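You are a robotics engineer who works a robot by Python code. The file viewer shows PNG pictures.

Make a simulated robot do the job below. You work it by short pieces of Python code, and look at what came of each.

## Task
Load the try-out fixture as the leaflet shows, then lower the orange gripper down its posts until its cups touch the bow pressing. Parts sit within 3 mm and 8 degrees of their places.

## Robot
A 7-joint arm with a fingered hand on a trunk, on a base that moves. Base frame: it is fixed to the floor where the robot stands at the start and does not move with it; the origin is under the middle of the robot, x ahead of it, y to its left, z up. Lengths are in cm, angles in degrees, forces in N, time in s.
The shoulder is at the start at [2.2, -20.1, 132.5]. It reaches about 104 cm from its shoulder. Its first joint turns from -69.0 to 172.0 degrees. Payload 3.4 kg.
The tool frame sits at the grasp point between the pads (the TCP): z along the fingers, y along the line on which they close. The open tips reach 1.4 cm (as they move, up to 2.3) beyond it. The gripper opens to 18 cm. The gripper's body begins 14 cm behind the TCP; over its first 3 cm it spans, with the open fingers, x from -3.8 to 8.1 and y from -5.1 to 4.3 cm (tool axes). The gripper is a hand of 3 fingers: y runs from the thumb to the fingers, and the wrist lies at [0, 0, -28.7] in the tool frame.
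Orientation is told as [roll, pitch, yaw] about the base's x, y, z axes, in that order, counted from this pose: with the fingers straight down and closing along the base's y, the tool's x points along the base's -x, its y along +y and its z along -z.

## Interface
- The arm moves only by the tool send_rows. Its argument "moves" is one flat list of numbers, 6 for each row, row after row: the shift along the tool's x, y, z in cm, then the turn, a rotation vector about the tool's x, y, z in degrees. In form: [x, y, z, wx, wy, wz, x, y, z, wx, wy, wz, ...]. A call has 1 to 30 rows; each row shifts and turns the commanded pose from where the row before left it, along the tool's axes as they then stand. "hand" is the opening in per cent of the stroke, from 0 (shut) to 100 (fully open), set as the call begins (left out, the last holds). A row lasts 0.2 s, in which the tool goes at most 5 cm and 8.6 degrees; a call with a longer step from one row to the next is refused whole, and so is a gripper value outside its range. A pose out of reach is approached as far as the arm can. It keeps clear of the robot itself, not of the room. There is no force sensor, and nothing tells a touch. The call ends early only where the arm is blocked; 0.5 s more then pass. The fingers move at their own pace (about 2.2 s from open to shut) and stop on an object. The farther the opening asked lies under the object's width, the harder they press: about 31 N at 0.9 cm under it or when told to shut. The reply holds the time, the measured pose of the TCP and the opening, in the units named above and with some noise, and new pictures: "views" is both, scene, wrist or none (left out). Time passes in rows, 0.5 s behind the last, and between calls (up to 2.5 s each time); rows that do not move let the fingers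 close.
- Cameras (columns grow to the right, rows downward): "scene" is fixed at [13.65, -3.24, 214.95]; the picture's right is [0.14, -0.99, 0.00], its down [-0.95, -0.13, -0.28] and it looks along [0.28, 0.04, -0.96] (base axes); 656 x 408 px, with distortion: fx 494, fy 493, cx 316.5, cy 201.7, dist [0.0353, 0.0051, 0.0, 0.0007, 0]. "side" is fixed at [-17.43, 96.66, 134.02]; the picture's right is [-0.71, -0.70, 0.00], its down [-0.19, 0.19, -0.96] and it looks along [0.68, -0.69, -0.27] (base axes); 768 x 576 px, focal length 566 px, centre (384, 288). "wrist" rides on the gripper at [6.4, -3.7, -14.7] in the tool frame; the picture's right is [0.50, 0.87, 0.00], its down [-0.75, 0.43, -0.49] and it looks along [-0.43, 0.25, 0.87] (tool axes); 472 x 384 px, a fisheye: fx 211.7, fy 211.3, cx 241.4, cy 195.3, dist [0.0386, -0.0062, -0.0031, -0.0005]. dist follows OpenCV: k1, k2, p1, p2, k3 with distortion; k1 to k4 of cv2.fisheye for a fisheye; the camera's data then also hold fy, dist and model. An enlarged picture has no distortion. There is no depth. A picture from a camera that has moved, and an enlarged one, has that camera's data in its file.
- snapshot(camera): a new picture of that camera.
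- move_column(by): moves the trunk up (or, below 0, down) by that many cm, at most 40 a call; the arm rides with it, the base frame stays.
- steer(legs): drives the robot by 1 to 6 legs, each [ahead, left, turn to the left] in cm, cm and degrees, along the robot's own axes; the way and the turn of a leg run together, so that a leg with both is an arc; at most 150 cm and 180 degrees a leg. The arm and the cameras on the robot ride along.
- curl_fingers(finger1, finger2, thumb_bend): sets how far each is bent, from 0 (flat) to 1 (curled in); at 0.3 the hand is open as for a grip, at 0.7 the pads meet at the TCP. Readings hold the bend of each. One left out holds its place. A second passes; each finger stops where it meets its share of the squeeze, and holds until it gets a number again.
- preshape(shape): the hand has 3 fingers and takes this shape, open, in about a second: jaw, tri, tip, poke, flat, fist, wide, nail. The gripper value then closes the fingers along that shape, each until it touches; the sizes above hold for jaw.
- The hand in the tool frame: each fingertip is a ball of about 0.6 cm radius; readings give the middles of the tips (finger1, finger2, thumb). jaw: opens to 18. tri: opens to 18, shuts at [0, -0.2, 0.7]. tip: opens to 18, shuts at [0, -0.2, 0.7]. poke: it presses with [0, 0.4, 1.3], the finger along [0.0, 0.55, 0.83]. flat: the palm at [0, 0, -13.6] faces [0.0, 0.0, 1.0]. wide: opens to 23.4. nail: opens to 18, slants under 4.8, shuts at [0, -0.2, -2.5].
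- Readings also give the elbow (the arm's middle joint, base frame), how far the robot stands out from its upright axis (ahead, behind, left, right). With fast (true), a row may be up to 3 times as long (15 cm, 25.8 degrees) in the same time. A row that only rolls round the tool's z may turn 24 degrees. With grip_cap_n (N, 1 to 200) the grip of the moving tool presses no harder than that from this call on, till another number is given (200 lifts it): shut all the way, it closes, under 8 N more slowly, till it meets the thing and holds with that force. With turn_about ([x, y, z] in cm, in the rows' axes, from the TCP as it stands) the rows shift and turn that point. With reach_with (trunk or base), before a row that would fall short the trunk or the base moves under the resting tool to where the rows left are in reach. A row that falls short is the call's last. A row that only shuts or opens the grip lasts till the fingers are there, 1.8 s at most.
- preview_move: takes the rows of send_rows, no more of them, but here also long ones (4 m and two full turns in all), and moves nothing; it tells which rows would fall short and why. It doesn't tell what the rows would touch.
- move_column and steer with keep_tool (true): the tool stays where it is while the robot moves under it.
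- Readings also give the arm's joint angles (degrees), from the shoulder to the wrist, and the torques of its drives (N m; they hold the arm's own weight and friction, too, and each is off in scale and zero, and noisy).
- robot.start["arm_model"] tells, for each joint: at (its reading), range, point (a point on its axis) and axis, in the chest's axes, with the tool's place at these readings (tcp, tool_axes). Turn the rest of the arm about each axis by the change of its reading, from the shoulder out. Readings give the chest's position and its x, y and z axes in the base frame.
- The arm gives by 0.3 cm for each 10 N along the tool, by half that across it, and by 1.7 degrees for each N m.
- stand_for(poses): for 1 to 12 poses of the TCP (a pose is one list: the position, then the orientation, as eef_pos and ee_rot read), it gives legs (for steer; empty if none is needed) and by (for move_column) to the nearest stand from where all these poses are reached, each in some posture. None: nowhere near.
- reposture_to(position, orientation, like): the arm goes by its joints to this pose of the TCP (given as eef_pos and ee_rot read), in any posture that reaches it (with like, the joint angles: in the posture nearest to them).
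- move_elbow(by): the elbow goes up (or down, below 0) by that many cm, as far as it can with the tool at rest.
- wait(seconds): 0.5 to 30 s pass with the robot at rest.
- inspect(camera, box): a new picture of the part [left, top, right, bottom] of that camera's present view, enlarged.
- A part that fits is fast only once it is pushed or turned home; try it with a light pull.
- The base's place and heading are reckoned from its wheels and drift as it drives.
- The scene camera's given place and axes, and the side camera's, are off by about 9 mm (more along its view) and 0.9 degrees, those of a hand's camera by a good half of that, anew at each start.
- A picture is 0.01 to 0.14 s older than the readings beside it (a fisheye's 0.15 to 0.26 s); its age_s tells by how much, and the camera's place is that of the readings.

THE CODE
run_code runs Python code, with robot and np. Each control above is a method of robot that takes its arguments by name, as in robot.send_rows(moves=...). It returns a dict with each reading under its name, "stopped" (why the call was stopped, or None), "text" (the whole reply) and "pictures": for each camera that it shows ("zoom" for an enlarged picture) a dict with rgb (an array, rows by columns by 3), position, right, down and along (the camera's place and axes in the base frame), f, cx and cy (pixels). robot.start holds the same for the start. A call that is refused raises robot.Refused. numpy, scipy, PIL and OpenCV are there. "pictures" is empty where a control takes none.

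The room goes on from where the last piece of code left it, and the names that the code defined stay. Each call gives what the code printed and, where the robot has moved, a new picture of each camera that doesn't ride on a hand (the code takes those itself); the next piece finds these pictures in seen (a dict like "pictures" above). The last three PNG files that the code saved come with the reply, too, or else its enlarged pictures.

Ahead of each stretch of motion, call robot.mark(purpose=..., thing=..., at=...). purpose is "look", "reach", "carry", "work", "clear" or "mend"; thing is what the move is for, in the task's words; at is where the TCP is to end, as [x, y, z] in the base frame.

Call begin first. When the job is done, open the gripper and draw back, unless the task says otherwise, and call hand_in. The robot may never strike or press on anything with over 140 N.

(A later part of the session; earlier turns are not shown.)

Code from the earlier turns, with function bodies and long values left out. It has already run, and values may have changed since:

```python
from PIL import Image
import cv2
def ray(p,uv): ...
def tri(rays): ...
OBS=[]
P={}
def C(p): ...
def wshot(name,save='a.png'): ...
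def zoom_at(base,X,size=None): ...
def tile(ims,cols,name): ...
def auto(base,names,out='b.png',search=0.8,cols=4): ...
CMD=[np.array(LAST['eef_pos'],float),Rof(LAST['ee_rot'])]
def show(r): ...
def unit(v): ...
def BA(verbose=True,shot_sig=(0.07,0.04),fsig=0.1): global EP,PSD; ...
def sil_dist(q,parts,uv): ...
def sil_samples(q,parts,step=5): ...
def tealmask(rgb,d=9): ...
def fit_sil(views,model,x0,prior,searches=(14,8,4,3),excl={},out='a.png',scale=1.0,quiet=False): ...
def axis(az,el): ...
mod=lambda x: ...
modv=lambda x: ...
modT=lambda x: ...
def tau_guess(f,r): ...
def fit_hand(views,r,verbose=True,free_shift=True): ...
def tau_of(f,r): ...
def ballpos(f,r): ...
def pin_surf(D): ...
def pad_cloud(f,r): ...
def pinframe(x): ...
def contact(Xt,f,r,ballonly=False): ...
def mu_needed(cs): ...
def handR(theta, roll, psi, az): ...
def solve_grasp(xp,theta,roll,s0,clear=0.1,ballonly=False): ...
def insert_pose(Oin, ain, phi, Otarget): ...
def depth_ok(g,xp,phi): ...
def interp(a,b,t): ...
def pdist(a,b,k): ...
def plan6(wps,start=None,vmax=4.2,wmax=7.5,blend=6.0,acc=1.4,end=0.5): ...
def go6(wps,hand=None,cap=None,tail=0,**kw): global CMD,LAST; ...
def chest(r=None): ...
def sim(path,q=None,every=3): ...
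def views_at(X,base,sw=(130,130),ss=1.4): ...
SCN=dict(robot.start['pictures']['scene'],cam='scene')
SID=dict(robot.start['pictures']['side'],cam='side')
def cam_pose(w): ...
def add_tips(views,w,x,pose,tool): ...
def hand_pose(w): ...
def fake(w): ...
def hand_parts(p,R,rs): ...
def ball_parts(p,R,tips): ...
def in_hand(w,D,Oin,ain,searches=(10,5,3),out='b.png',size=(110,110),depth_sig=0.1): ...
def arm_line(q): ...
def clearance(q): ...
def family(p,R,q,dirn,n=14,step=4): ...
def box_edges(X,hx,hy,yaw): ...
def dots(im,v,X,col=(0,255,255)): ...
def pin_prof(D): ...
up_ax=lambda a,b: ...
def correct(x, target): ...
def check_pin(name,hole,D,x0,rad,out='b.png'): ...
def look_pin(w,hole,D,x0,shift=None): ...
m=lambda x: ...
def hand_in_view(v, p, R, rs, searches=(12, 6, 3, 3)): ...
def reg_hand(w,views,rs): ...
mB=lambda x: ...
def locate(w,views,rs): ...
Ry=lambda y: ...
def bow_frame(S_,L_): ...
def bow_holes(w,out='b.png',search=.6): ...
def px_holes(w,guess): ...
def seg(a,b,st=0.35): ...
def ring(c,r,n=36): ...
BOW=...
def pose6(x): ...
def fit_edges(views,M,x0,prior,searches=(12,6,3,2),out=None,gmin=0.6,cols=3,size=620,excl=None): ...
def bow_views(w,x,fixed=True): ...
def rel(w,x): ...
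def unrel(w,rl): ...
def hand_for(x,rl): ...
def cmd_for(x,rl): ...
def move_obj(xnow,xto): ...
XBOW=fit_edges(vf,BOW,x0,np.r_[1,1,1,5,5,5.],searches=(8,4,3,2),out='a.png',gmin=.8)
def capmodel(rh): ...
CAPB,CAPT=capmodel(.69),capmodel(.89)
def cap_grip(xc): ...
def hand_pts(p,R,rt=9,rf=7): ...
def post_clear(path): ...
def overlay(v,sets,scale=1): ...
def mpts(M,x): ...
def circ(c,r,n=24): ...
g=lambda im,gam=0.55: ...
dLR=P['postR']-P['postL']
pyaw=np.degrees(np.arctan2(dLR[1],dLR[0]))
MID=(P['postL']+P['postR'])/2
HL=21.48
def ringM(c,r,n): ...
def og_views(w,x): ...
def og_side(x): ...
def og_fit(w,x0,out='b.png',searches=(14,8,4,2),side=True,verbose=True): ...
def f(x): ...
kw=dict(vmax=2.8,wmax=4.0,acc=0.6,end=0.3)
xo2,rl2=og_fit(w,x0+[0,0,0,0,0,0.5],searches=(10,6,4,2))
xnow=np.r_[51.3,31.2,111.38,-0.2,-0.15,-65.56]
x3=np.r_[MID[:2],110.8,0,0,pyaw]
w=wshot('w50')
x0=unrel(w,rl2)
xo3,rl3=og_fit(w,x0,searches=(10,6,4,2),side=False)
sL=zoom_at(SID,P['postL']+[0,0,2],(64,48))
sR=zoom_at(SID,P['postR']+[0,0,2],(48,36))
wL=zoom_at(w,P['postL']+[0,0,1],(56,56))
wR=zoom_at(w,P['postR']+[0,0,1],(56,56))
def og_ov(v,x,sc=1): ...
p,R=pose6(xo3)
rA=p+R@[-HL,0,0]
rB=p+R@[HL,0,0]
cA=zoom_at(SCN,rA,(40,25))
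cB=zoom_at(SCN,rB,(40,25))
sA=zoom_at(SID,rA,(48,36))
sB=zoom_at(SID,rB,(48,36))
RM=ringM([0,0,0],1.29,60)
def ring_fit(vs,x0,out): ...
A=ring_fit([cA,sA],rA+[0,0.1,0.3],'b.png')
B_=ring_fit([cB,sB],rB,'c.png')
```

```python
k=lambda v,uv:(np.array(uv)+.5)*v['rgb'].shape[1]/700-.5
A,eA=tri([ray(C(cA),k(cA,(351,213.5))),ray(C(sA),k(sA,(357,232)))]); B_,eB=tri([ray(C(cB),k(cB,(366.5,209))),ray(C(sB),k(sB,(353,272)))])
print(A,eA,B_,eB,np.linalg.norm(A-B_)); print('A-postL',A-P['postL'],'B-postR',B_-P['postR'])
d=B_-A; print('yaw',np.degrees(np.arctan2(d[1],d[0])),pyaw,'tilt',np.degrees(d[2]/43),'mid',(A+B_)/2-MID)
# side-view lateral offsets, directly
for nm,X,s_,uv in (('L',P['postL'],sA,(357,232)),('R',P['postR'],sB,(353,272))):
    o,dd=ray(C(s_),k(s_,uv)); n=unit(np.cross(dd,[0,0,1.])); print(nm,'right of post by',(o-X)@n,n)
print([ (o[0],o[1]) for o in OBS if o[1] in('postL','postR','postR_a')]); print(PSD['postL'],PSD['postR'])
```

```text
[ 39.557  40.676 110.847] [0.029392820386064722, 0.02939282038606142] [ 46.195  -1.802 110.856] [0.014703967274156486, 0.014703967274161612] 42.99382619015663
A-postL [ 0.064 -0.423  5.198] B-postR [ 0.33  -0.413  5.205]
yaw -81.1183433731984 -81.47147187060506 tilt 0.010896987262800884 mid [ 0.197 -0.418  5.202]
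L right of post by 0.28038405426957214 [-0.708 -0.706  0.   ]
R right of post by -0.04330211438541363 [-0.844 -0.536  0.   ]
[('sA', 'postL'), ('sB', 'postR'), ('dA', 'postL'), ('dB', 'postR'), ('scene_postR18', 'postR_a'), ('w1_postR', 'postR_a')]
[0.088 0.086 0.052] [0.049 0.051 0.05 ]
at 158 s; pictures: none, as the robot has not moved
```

```python
robot.mark(purpose='carry',thing='orange gripper',at=[42.8,20.2,105.0])
xnow=np.r_[(A+B_)/2+[-0.02,0.03,0],0,0,-81.13]
x4=np.r_[MID[:2],108.45,0,0,pyaw]
pa,Ra=move_obj(xnow,x4)
r=go6([(pa+[0,0,1.0],Ra,0.6),(pa,Ra)],vmax=0.7,acc=0.4,end=0.3)
w=wshot('w51',None); x0=unrel(w,rl3); print(x0)
xo4,rl4=og_fit(w,x0,searches=(10,6,4,2),side=False,out=None)
rA=np.r_[P['postL'][:2],108.45]; rB=np.r_[P['postR'][:2],108.45]
cA=zoom_at(SCN,rA,(40,25)); cB=zoom_at(SCN,rB,(40,25)); sA=zoom_at(SID,rA-[0,0,2],(64,48)); sB=zoom_at(SID,rB-[0,0,2],(52,39))
ov=lambda v:overlay(dict(v,rgb=g(v['rgb'],.7)),[(np.vstack([circ(q,1.29,36) for q in(rA,rB)]),(255,255,0)),(np.vstack([circ(P[k_],0.47) for k_ in('postL','postR')]),(0,255,0))],768/v['rgb'].shape[1])
tile([ov(v) for v in(cA,cB,sA,sB)],2,'b.png')
```

```text
rows 5 cmd [ 42.664  19.928 111.158] err [0.156 0.512 0.152] rot err [-0.142  0.136 -0.199]
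{'stopped': None, 'time': 159.2, 'eef_pos': [42.82, 20.44, 111.31], 'ee_rot': [4.0, 0.4, 156.9], 'width': 3.7, 'bend': [0.62, 0.61, 0.63], 'fingertips': [[2.01, 1.32, 0.69], [-2.22, 1.46, 0.59], [0.1, -1.97, 0.65]], 'joint angles': [96.6, 48.6, -86.0, 114.6, -80.4, 99.3, 44.1], 'joint torques': [22.07, 0.31, 14.16, -0.34, 2.13, 0.07, 0.16], 'elbow': [58.23, -9.59, 135.81], 'robot x, y, heading': [4.43, 3.59, 44.2], 'trunk travel left (down, up)': [-43.4, 10.8]}
[ 42.572  19.969 108.398  -0.084  -0.486 -81.704]
[('wrist', 29, 0.34), ('wrist', 33, 0.24), ('wrist', 64, 0.54)]
wrist [ 42.573  19.981 108.39   -0.237  -0.371 -81.547] rel [-0.11   0.218  3.017] [1.954 2.991 1.739]
at 159 s; pictures: scene, side, b.png
```

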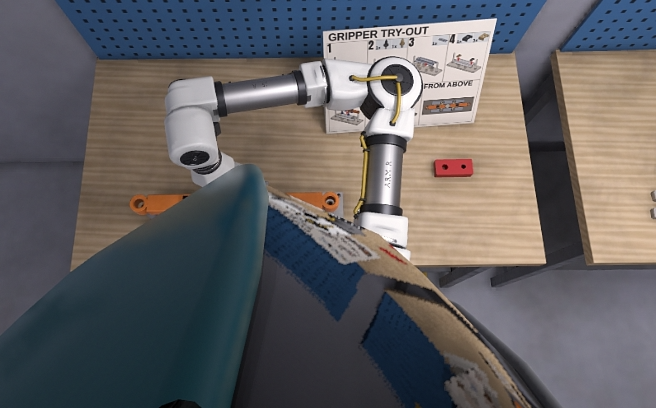

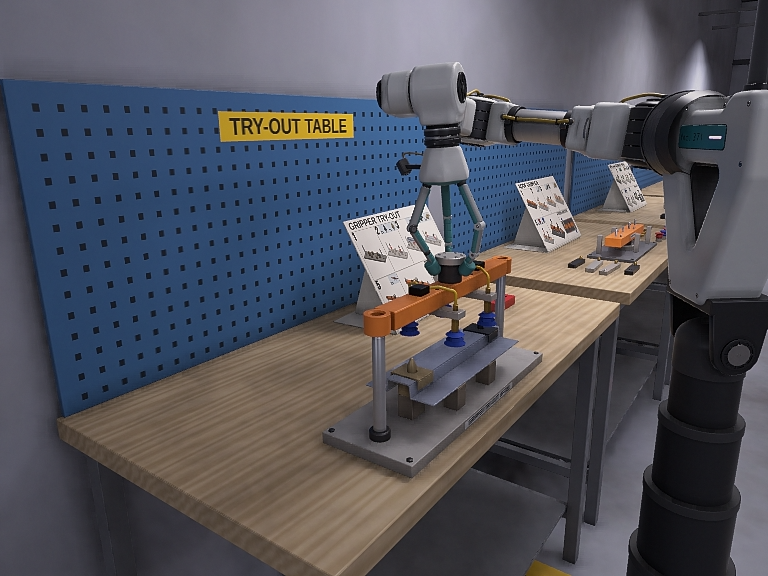

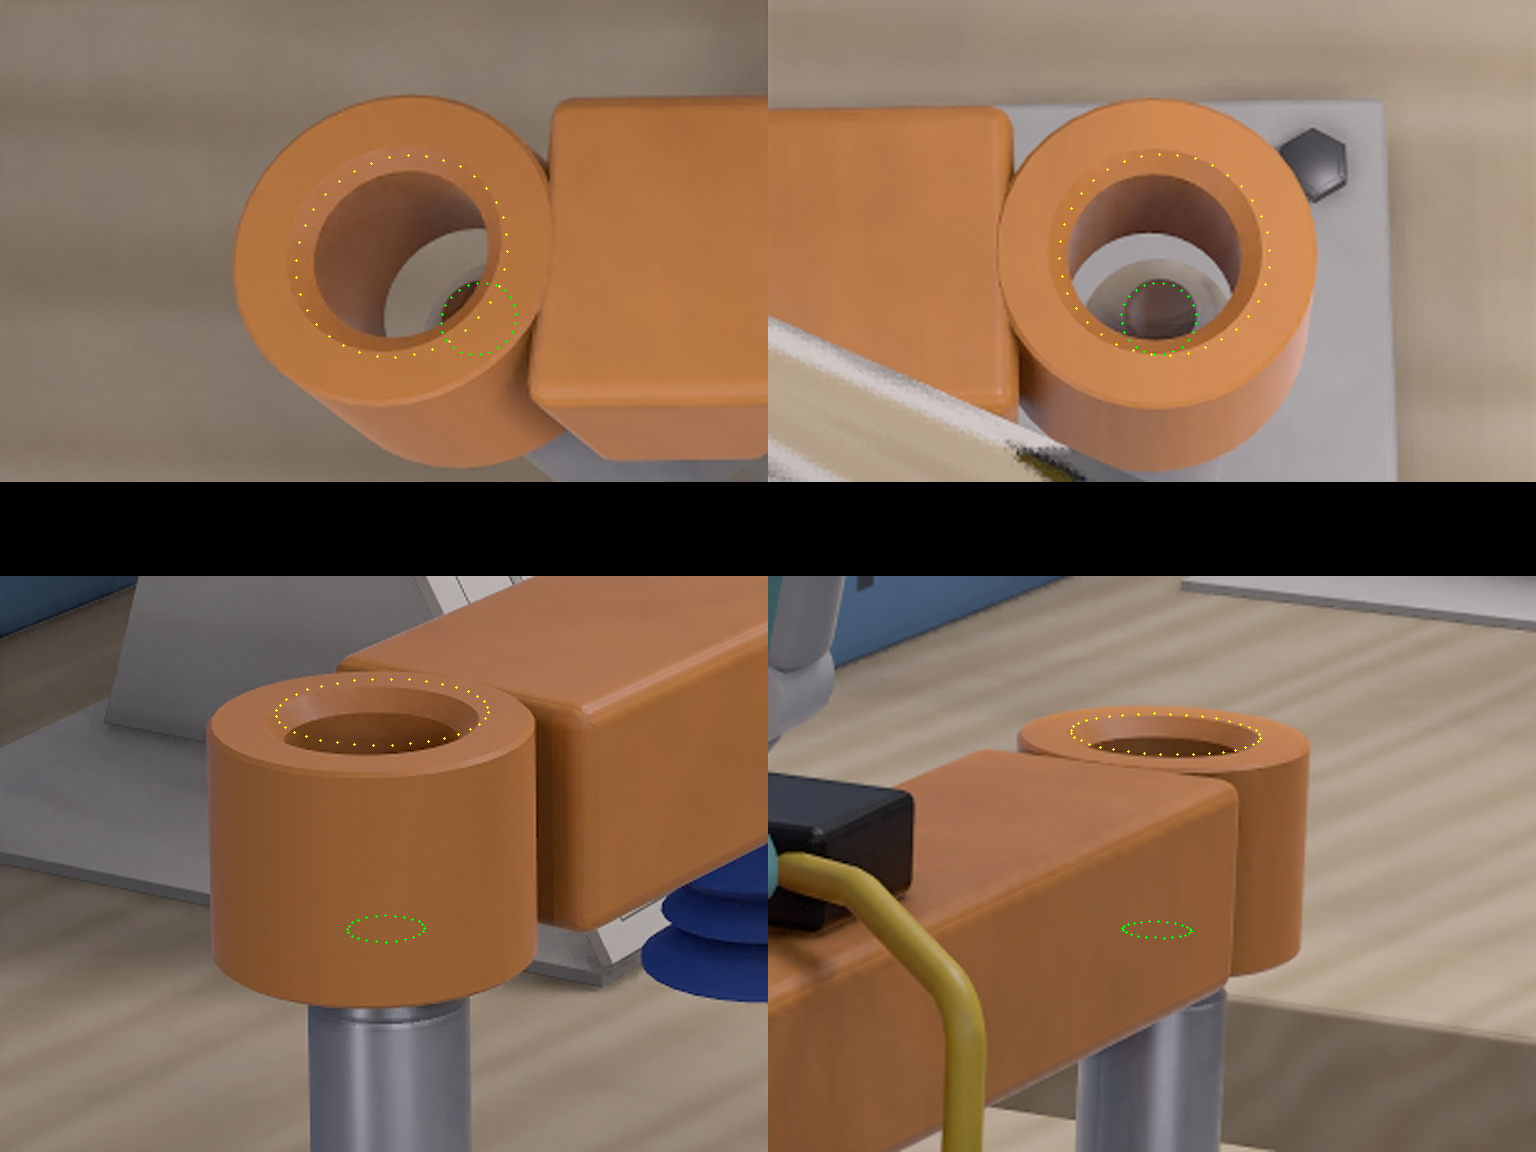

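```python
robot.mark(purpose='work',thing='orange gripper',at=[42.8,20.3,105.0])
d=np.array([-0.03,-0.11,0])
r=go6([(CMD[0]+d+[0,0,-0.3],CMD[1],0.2),(CMD[0]+d+[0,0,-3.2],CMD[1])],vmax=0.55,acc=0.3,end=0.4)
w=wshot('w52',None); x0=unrel(w,rl4); print(x0)
xo5,rl5=og_fit(w,x0,searches=(12,6,4,2),side=False,out='c.png')
zt=105.2
rA=np.r_[P['postL'][:2],zt]; rB=np.r_[P['postR'][:2],zt]
cA=zoom_at(SCN,rA,(40,25)); cB=zoom_at(SCN,rB,(40,25)); sA=zoom_at(SID,rA-[0,0,1],(64,48)); sB=zoom_at(SID,rB-[0,0,1],(52,39))
tile([ov(v) for v in(cA,cB,sA,sB)],2,'b.png')
```

```text
rows 7 cmd [ 42.634  19.818 107.958] err [0.066 0.392 0.182] rot err [-0.142  0.136 -0.199]
{'stopped': None, 'time': 161.2, 'eef_pos': [42.7, 20.21, 108.14], 'ee_rot': [4.0, 0.4, 156.9], 'width': 3.71, 'bend': [0.62, 0.61, 0.62], 'fingertips': [[2.01, 1.32, 0.69], [-2.22, 1.46, 0.59], [0.1, -1.97, 0.65]], 'joint angles': [94.6, 49.3, -88.6, 115.7, -83.3, 96.2, 44.0], 'joint torques': [22.77, 0.6, 13.97, 0.24, 2.34, 0.16, 0.16], 'elbow': [58.26, -9.64, 134.82], 'robot x, y, heading': [4.43, 3.59, 44.2], 'trunk travel left (down, up)': [-43.4, 10.8]}
[ 42.554  19.655 105.126  -0.146  -0.287 -81.364]
[('wrist', 31, 0.41), ('wrist', 34, 0.22), ('wrist', 63, 0.57)]
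wrist [ 42.559  19.67  105.125  -0.029  -0.264 -81.264] rel [-0.111  0.202  3.017] [2.074 3.015 1.835]
at 161 s; pictures: scene, side, c.png, b.png
```

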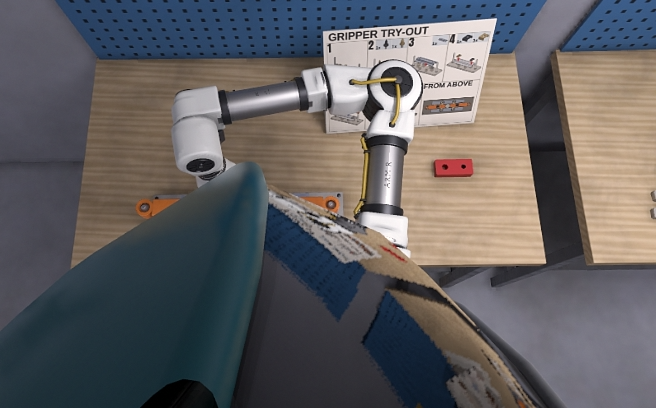

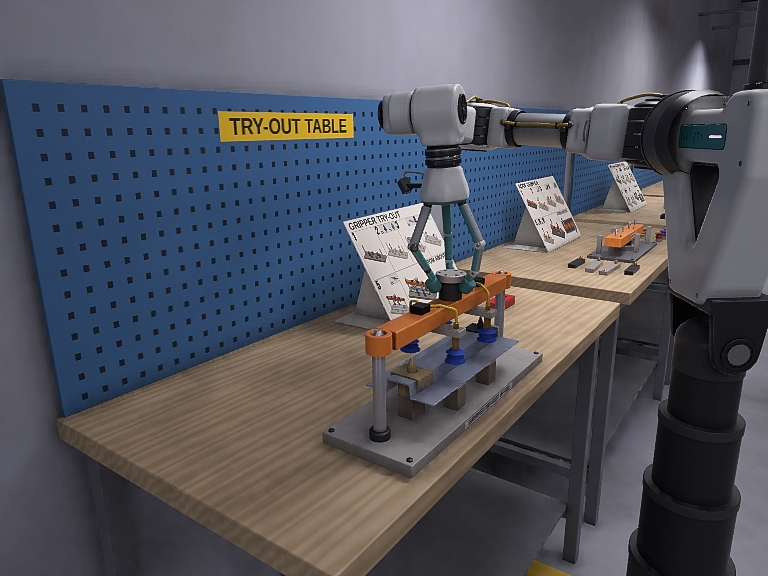

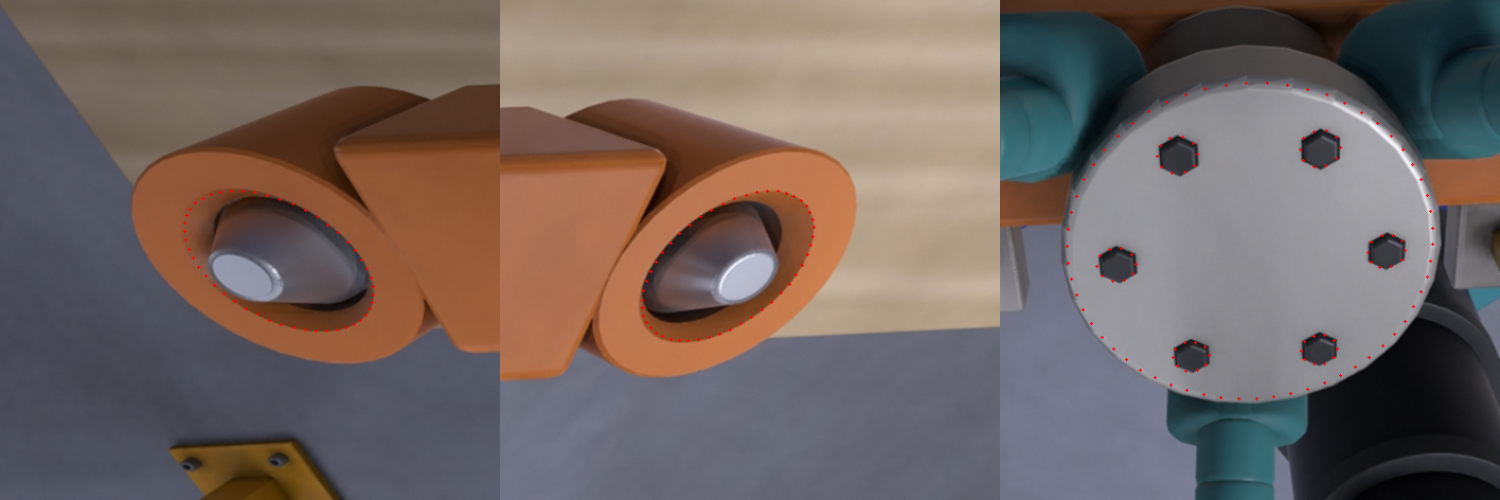

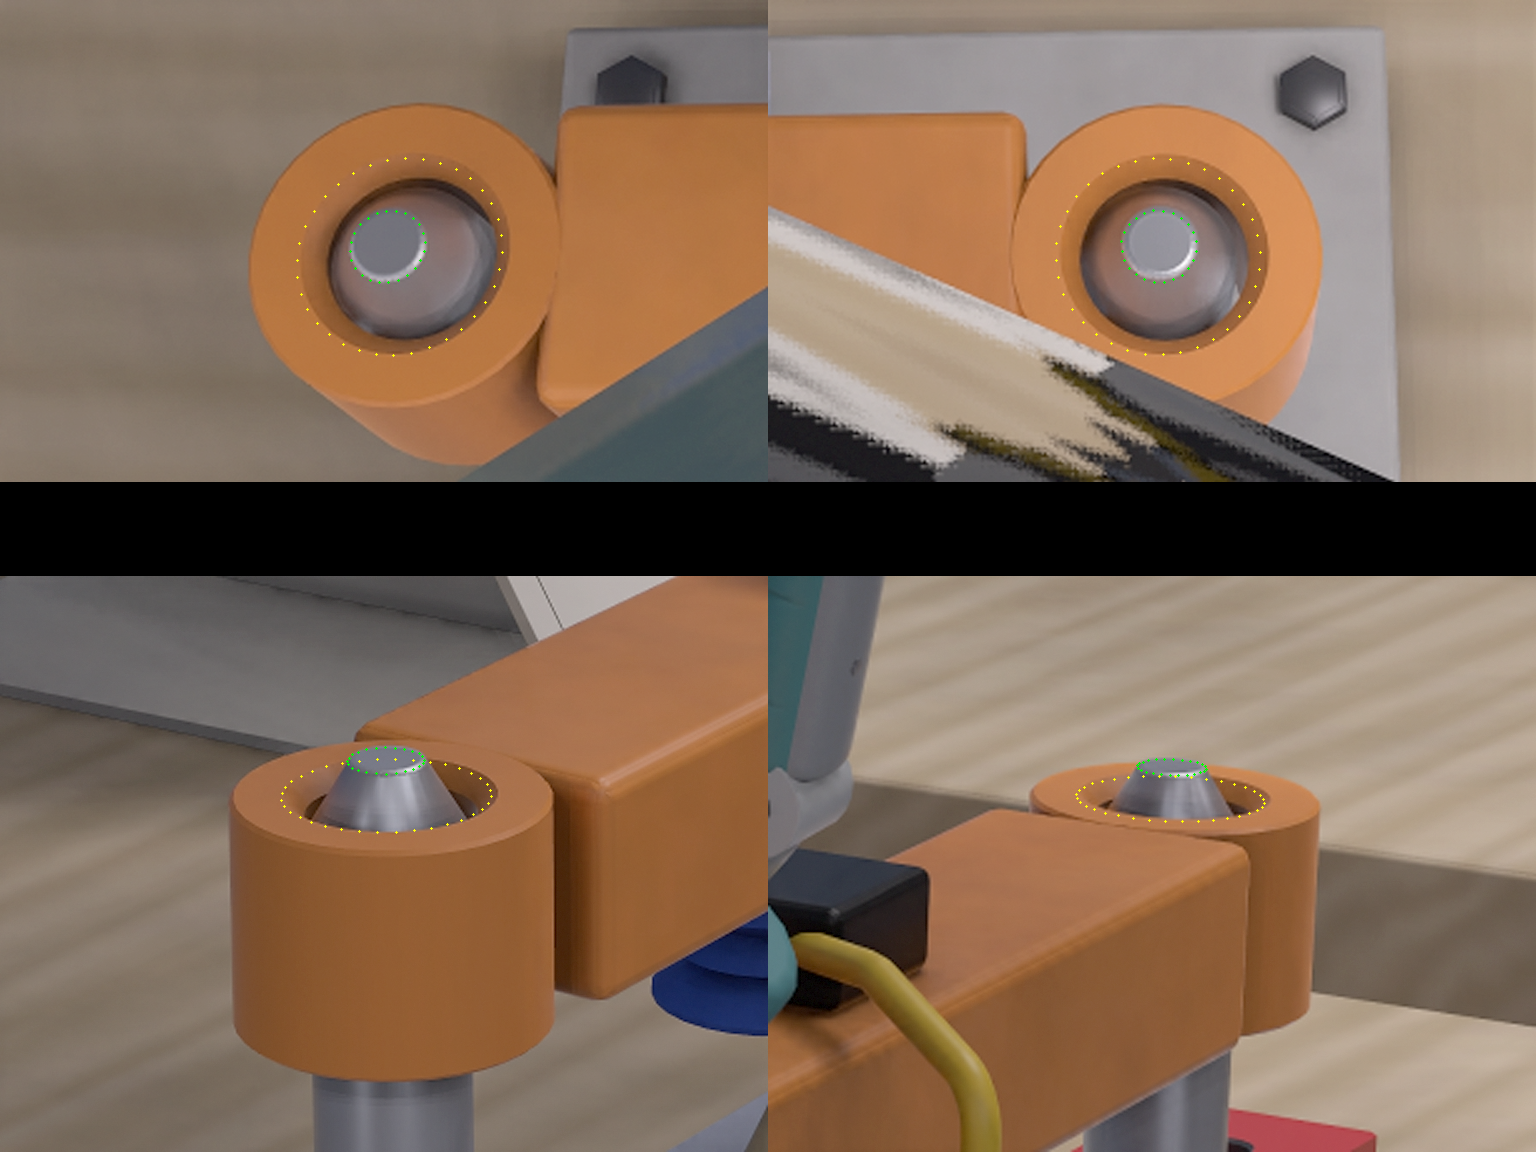

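```python
r=go6([(CMD[0]+[0,0.04,-3.3],CMD[1])],vmax=0.6,acc=0.4,end=0.2)
w=wshot('w53',None); x0=unrel(w,rl5); print(x0)
xo6,rl6=og_fit(w,x0,searches=(12,6,4,2),side=False,out=None)
ax=unit(np.r_[dLR[:2],0]); lat=np.array([-ax[1],ax[0],0])
cups={(a,b):np.r_[MID[:2],93.6]+6*a*ax+4.3*b*lat for a in(-1,1) for b in(-1,1)}
Z=[zoom_at(SID,cups[(-1,-1)],(56,42)),zoom_at(SID,cups[(1,-1)],(56,42)),zoom_at(w,cups[(-1,1)],(50,50)),zoom_at(w,cups[(1,1)],(50,50))]
tile([g(v['rgb'],.7) for v in Z],2,'b.png')
```

```text
rows 7 cmd [ 42.634  19.858 104.658] err [0.156 0.492 0.362] rot err [-0.142  0.136 -0.199]
{'stopped': None, 'time': 162.9, 'eef_pos': [42.79, 20.35, 105.02], 'ee_rot': [4.0, 0.4, 156.9], 'width': 3.72, 'bend': [0.62, 0.61, 0.62], 'fingertips': [[2.01, 1.32, 0.69], [-2.22, 1.46, 0.59], [0.1, -1.97, 0.65]], 'joint angles': [91.7, 49.3, -90.0, 116.0, -86.6, 93.7, 44.0], 'joint torques': [20.01, -0.71, 12.95, 0.98, 1.99, -0.3, 0.14], 'elbow': [58.31, -9.46, 133.22], 'robot x, y, heading': [4.44, 3.59, 44.2], 'trunk travel left (down, up)': [-43.4, 10.8]}
[ 42.49   19.83  102.14   -0.067  -0.219 -81.398]
[('wrist', 26, 0.19), ('wrist', 28, 0.31), ('wrist', 68, 0.58)]
wrist [ 42.466  19.828 102.112  -0.164  -0.169 -81.57 ] rel [-0.133  0.212  3.045] [1.972 3.067 1.667]
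at 163 s; pictures: scene, side, b.png
```

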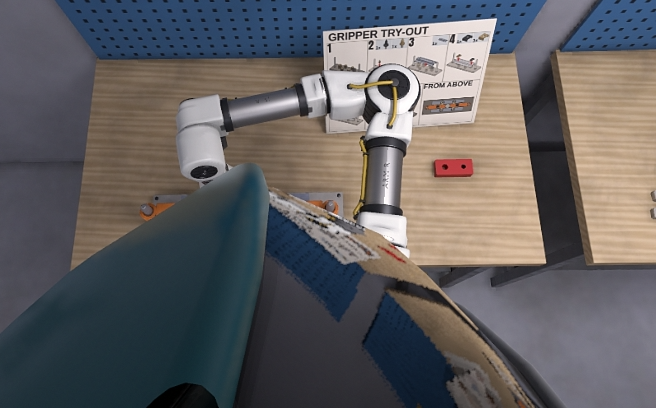

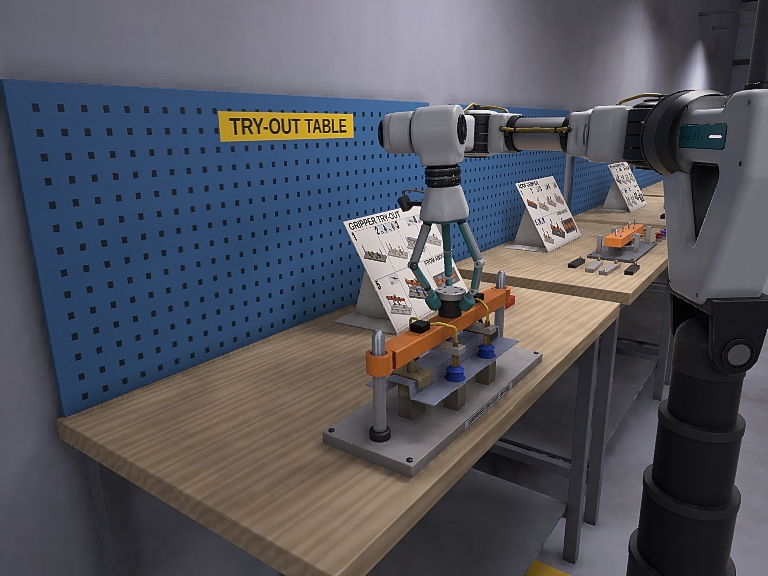

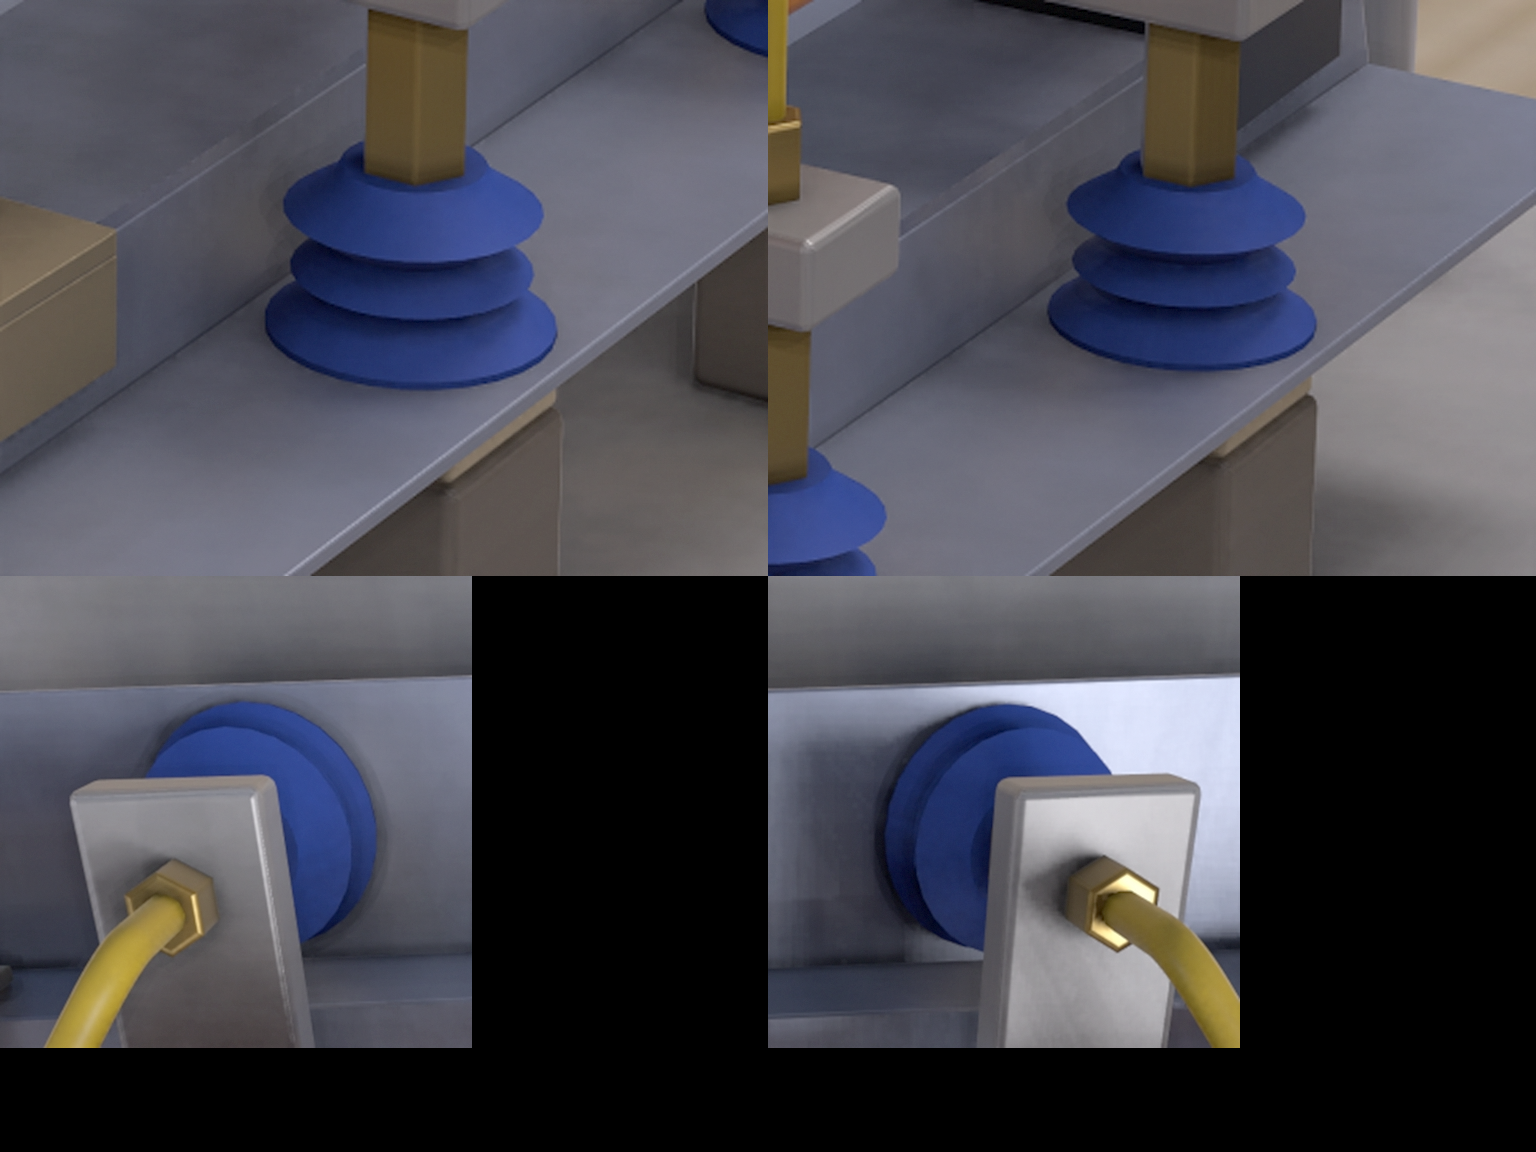

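```python
robot.mark(purpose='clear',thing='orange gripper',at=[42.6,19.9,118.0])
r=robot.send_rows(moves=[0]*6,hand=55); LAST=r; show(r)
assert r['width']>8.5
r=go6([(CMD[0]+[0,0,13.5],Ry(158.5))],acc=0.9,vmax=3,end=0.6)
w=wshot('w54')
XF=np.r_[MID[:2],102.1,0,0,pyaw]
xo7,_=og_fit(w,XF,searches=(12,6,4,2),side=False,out=None)
S=[zoom_at(SID,np.r_[P['postL'][:2],102],(80,60)),zoom_at(SID,np.r_[P['postR'][:2],102],(64,48)),zoom_at(SID,np.r_[P['holeL'][:2],95.5],(84,63)),zoom_at(SID,np.r_[P['holeR'][:2],95.5],(72,54)),zoom_at(SID,cups[(-1,-1)],(56,42)),zoom_at(SID,cups[(1,-1)],(56,42))]
tile([cv2.resize(g(v['rgb'],.7),None,fx=.7,fy=.7,interpolation=cv2.INTER_AREA) for v in S],3,'b.png')
big=zoom_at(SID,np.r_[MID[:2],96],(256,192)); Image.fromarray(g(big['rgb'],.75)).save('c.png')
```

```text
{'stopped': None, 'time': 165.3, 'eef_pos': [42.81, 20.36, 104.66], 'ee_rot': [4.0, 0.1, 157.0], 'width': 9.88, 'bend': [0.48, 0.48, 0.48], 'fingertips': [[4.83, 2.79, 0.64], [-4.87, 2.85, 0.68], [0.03, -5.41, 0.63]], 'joint angles': [91.4, 49.4, -90.1, 115.6, -86.8, 93.6, 43.6], 'joint torques': [17.22, 0.02, 10.03, 0.68, 1.04, -0.03, 0.13], 'elbow': [58.4, -9.73, 133.14], 'robot x, y, heading': [4.43, 3.59, 44.2], 'trunk travel left (down, up)': [-43.4, 10.8]}
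rows 9 cmd [ 42.634  19.858 118.158] err [0.166 0.532 0.182] rot err [-0.26  -0.112 -0.4  ]
{'stopped': None, 'time': 167.5, 'eef_pos': [42.8, 20.39, 118.34], 'ee_rot': [0.2, 0.2, 158.1], 'width': 9.88, 'bend': [0.48, 0.48, 0.48], 'fingertips': [[4.83, 2.79, 0.64], [-4.87, 2.85, 0.68], [0.07, -5.63, 0.65]], 'joint angles': [101.9, 49.5, -81.6, 114.6, -76.0, 102.6, 43.1], 'joint torques': [17.17, -1.55, 9.42, -1.08, 1.03, -0.06, 0.19], 'elbow': [58.03, -10.29, 139.0], 'robot x, y, heading': [4.43, 3.59, 44.2], 'trunk travel left (down, up)': [-43.4, 10.8]}
[('wrist', 29, 0.33), ('wrist', 28, 0.33), ('wrist', 76, 0.25)]
wrist [ 42.596  19.742 102.201  -0.043  -0.104 -81.369] rel [-0.144  0.48  16.014] [ 0.209 -0.185  0.493]
at 168 s; pictures: scene, side, a.png, b.png, c.png
```

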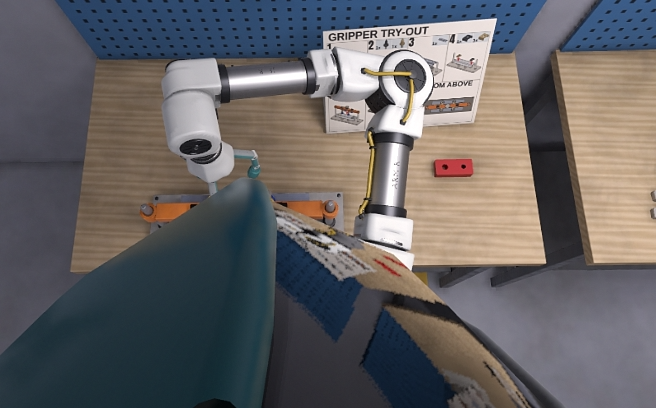

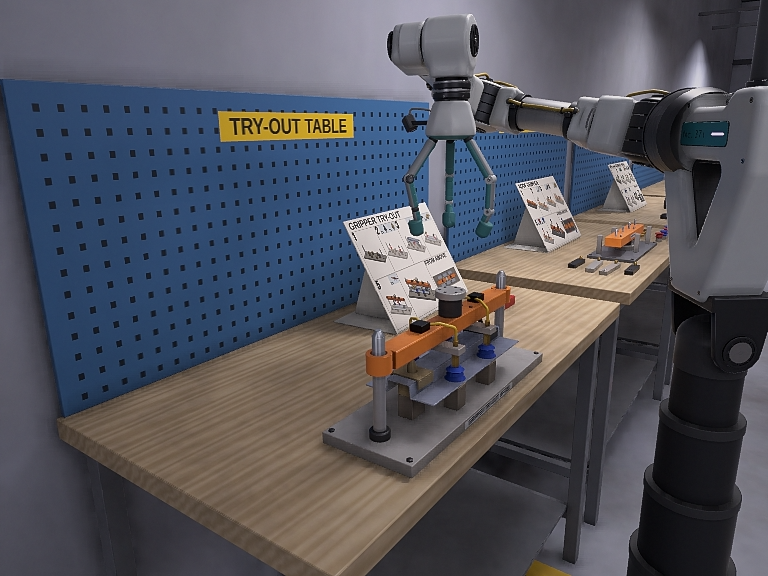

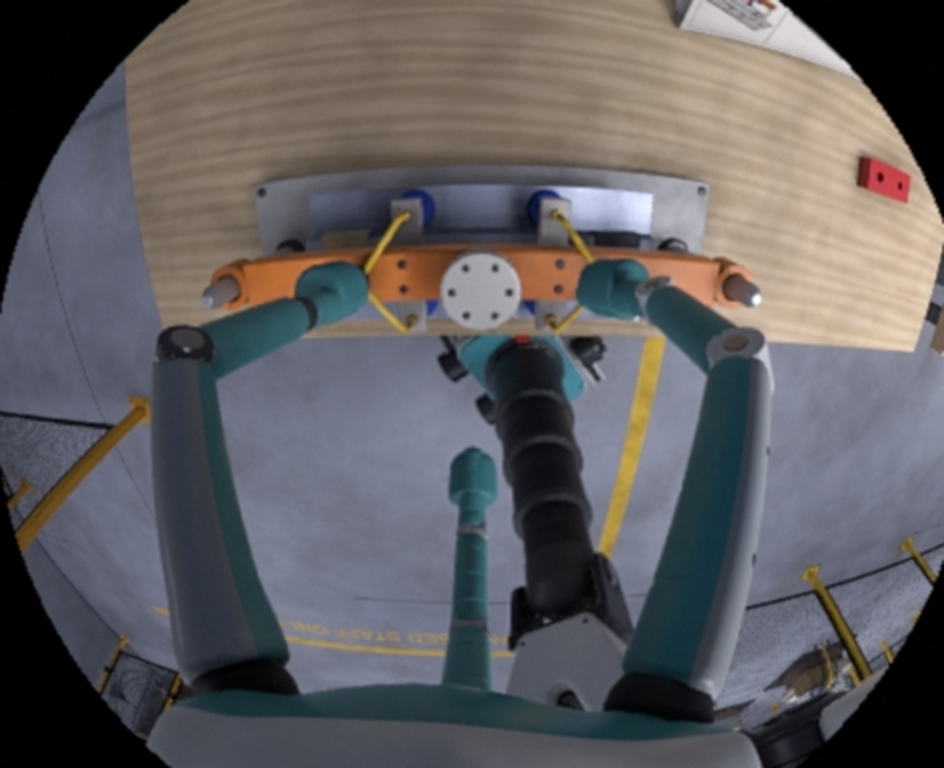

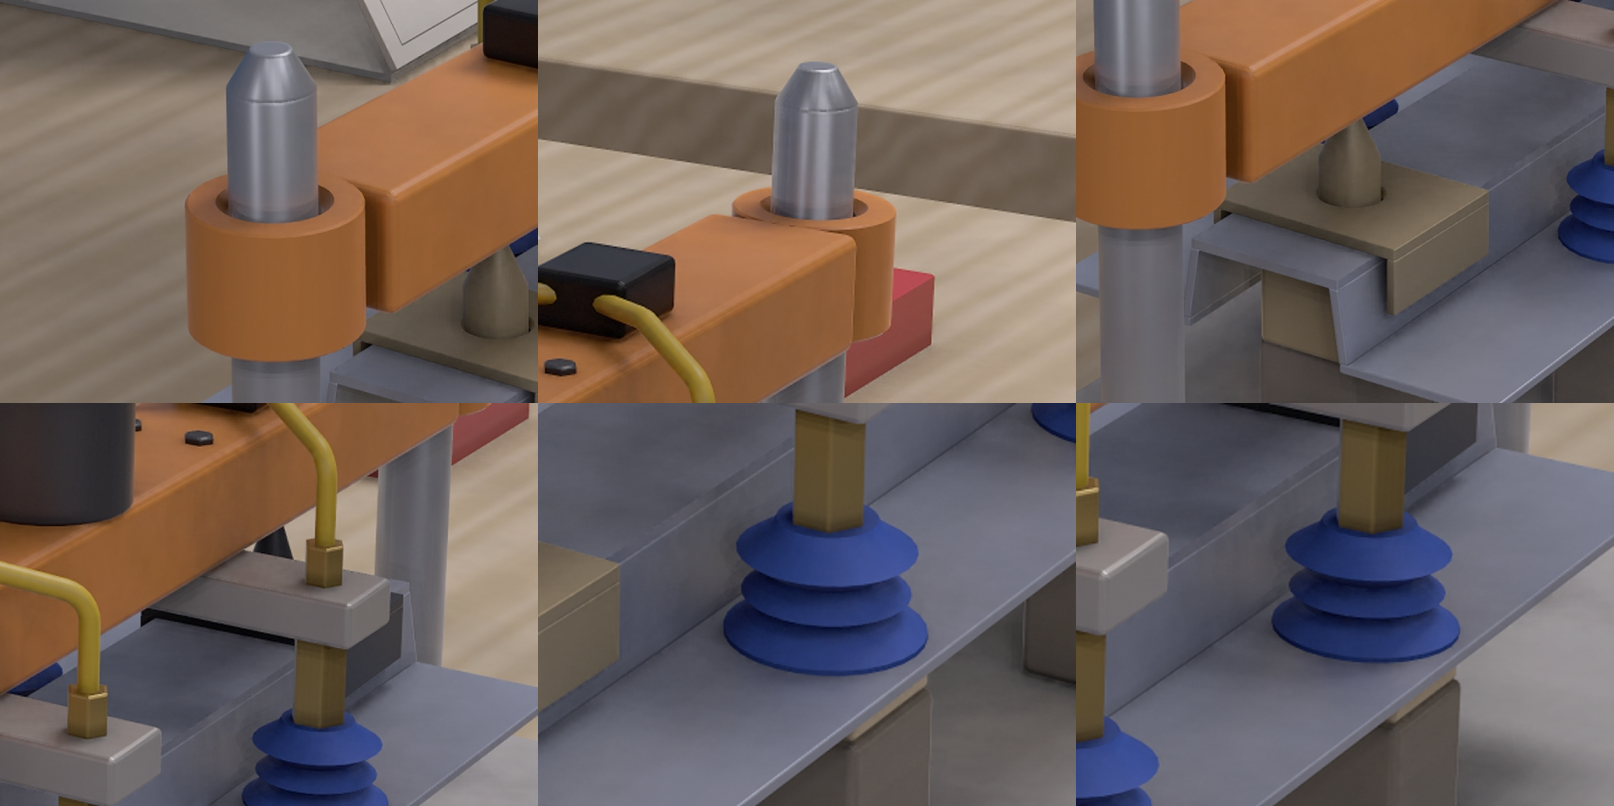

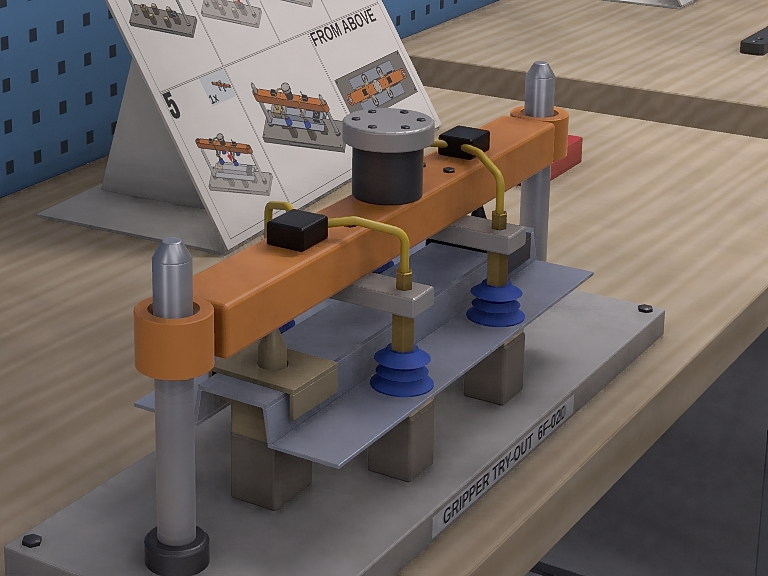

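```python
CUP=ringM([0,0,0],1.55,60); CUP=CUP[(CUP[:,:2]@np.array([-0.68,0.69]))>-0.3]
for key,v in(((-1,-1),S[4]),((1,-1),S[5])):
    c=cups[key].copy(); c[2]=93.35
    print(key,fit_edges([v],CUP,np.r_[c,0,0,0],np.array([.1,.1,.5,.01,.01,.01]),searches=(14,8,4,2)))
xs=fit_edges([S[2]],CAPT,np.r_[40.65,32.22,95.85,0,0,-83],np.array([.03,.03,.3,1,1,1]),searches=(4,2)); print('tan clamp',xs)
auto(SCN if 'dist' in SCN else seen['scene'],['redL','redS'],out='a.png',search=1.0)
Z=[zoom_at(w,np.r_[P['holeL'][:2],95],(60,60)),zoom_at(w,np.r_[P['holeR'][:2],95],(60,60)),zoom_at(w,cups[(-1,1)],(44,44)),zoom_at(w,cups[(1,1)],(44,44))]
capb=np.r_[44.405,7.496,95.826,0,0,-79.7]; capt=np.r_[40.65,32.22,95.85,0,0,-83.4]
tile([overlay(dict(v,rgb=g(v['rgb'],.7)),[(mpts(CAPB,capb)[::2],(255,0,0)),(mpts(CAPT,capt)[::2],(255,0,0)),(mpts(BOW,XBOW),(255,255,0))]) for v in Z]+[overlay(dict(S[3],rgb=g(S[3]['rgb'],.6)),[(mpts(CAPB,capb)[::2],(255,0,0))],0.61)],3,'b.png')
```

```text
[('side', 17, 0.49)]
(-1, -1) [37.493 25.134 93.181  0.    -0.     0.   ]
[('side', 17, 0.37)]
(1, -1) [39.23  13.263 93.187  0.    -0.     0.   ]
[('side', 134, 0.22)]
tan clamp [ 40.651  32.23   95.849   0.139   0.142 -82.414]
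redL d [-0.027  0.016] r 0.786 e 0.010
redS d [-0.004 -0.012] r 0.645 e 0.006
at 168 s; pictures: a.png, b.png
```

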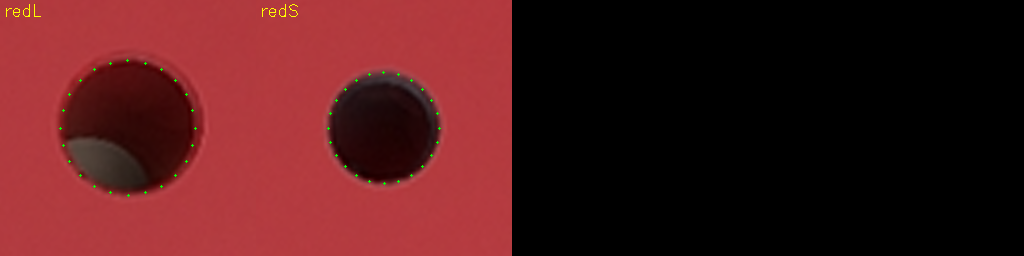

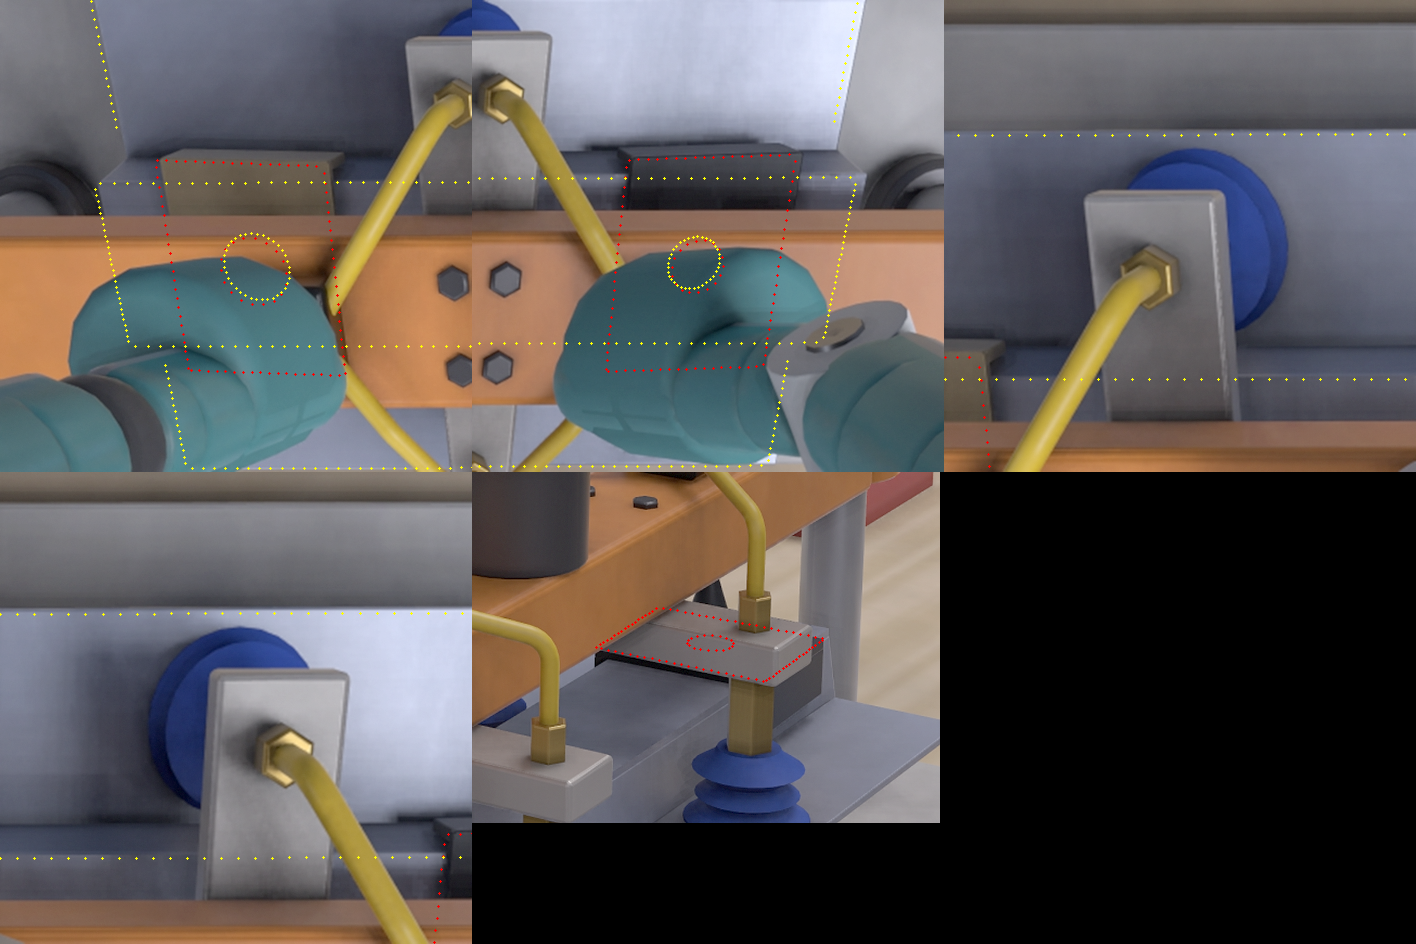

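Request:
hand_in()

```text
Handed in.
```

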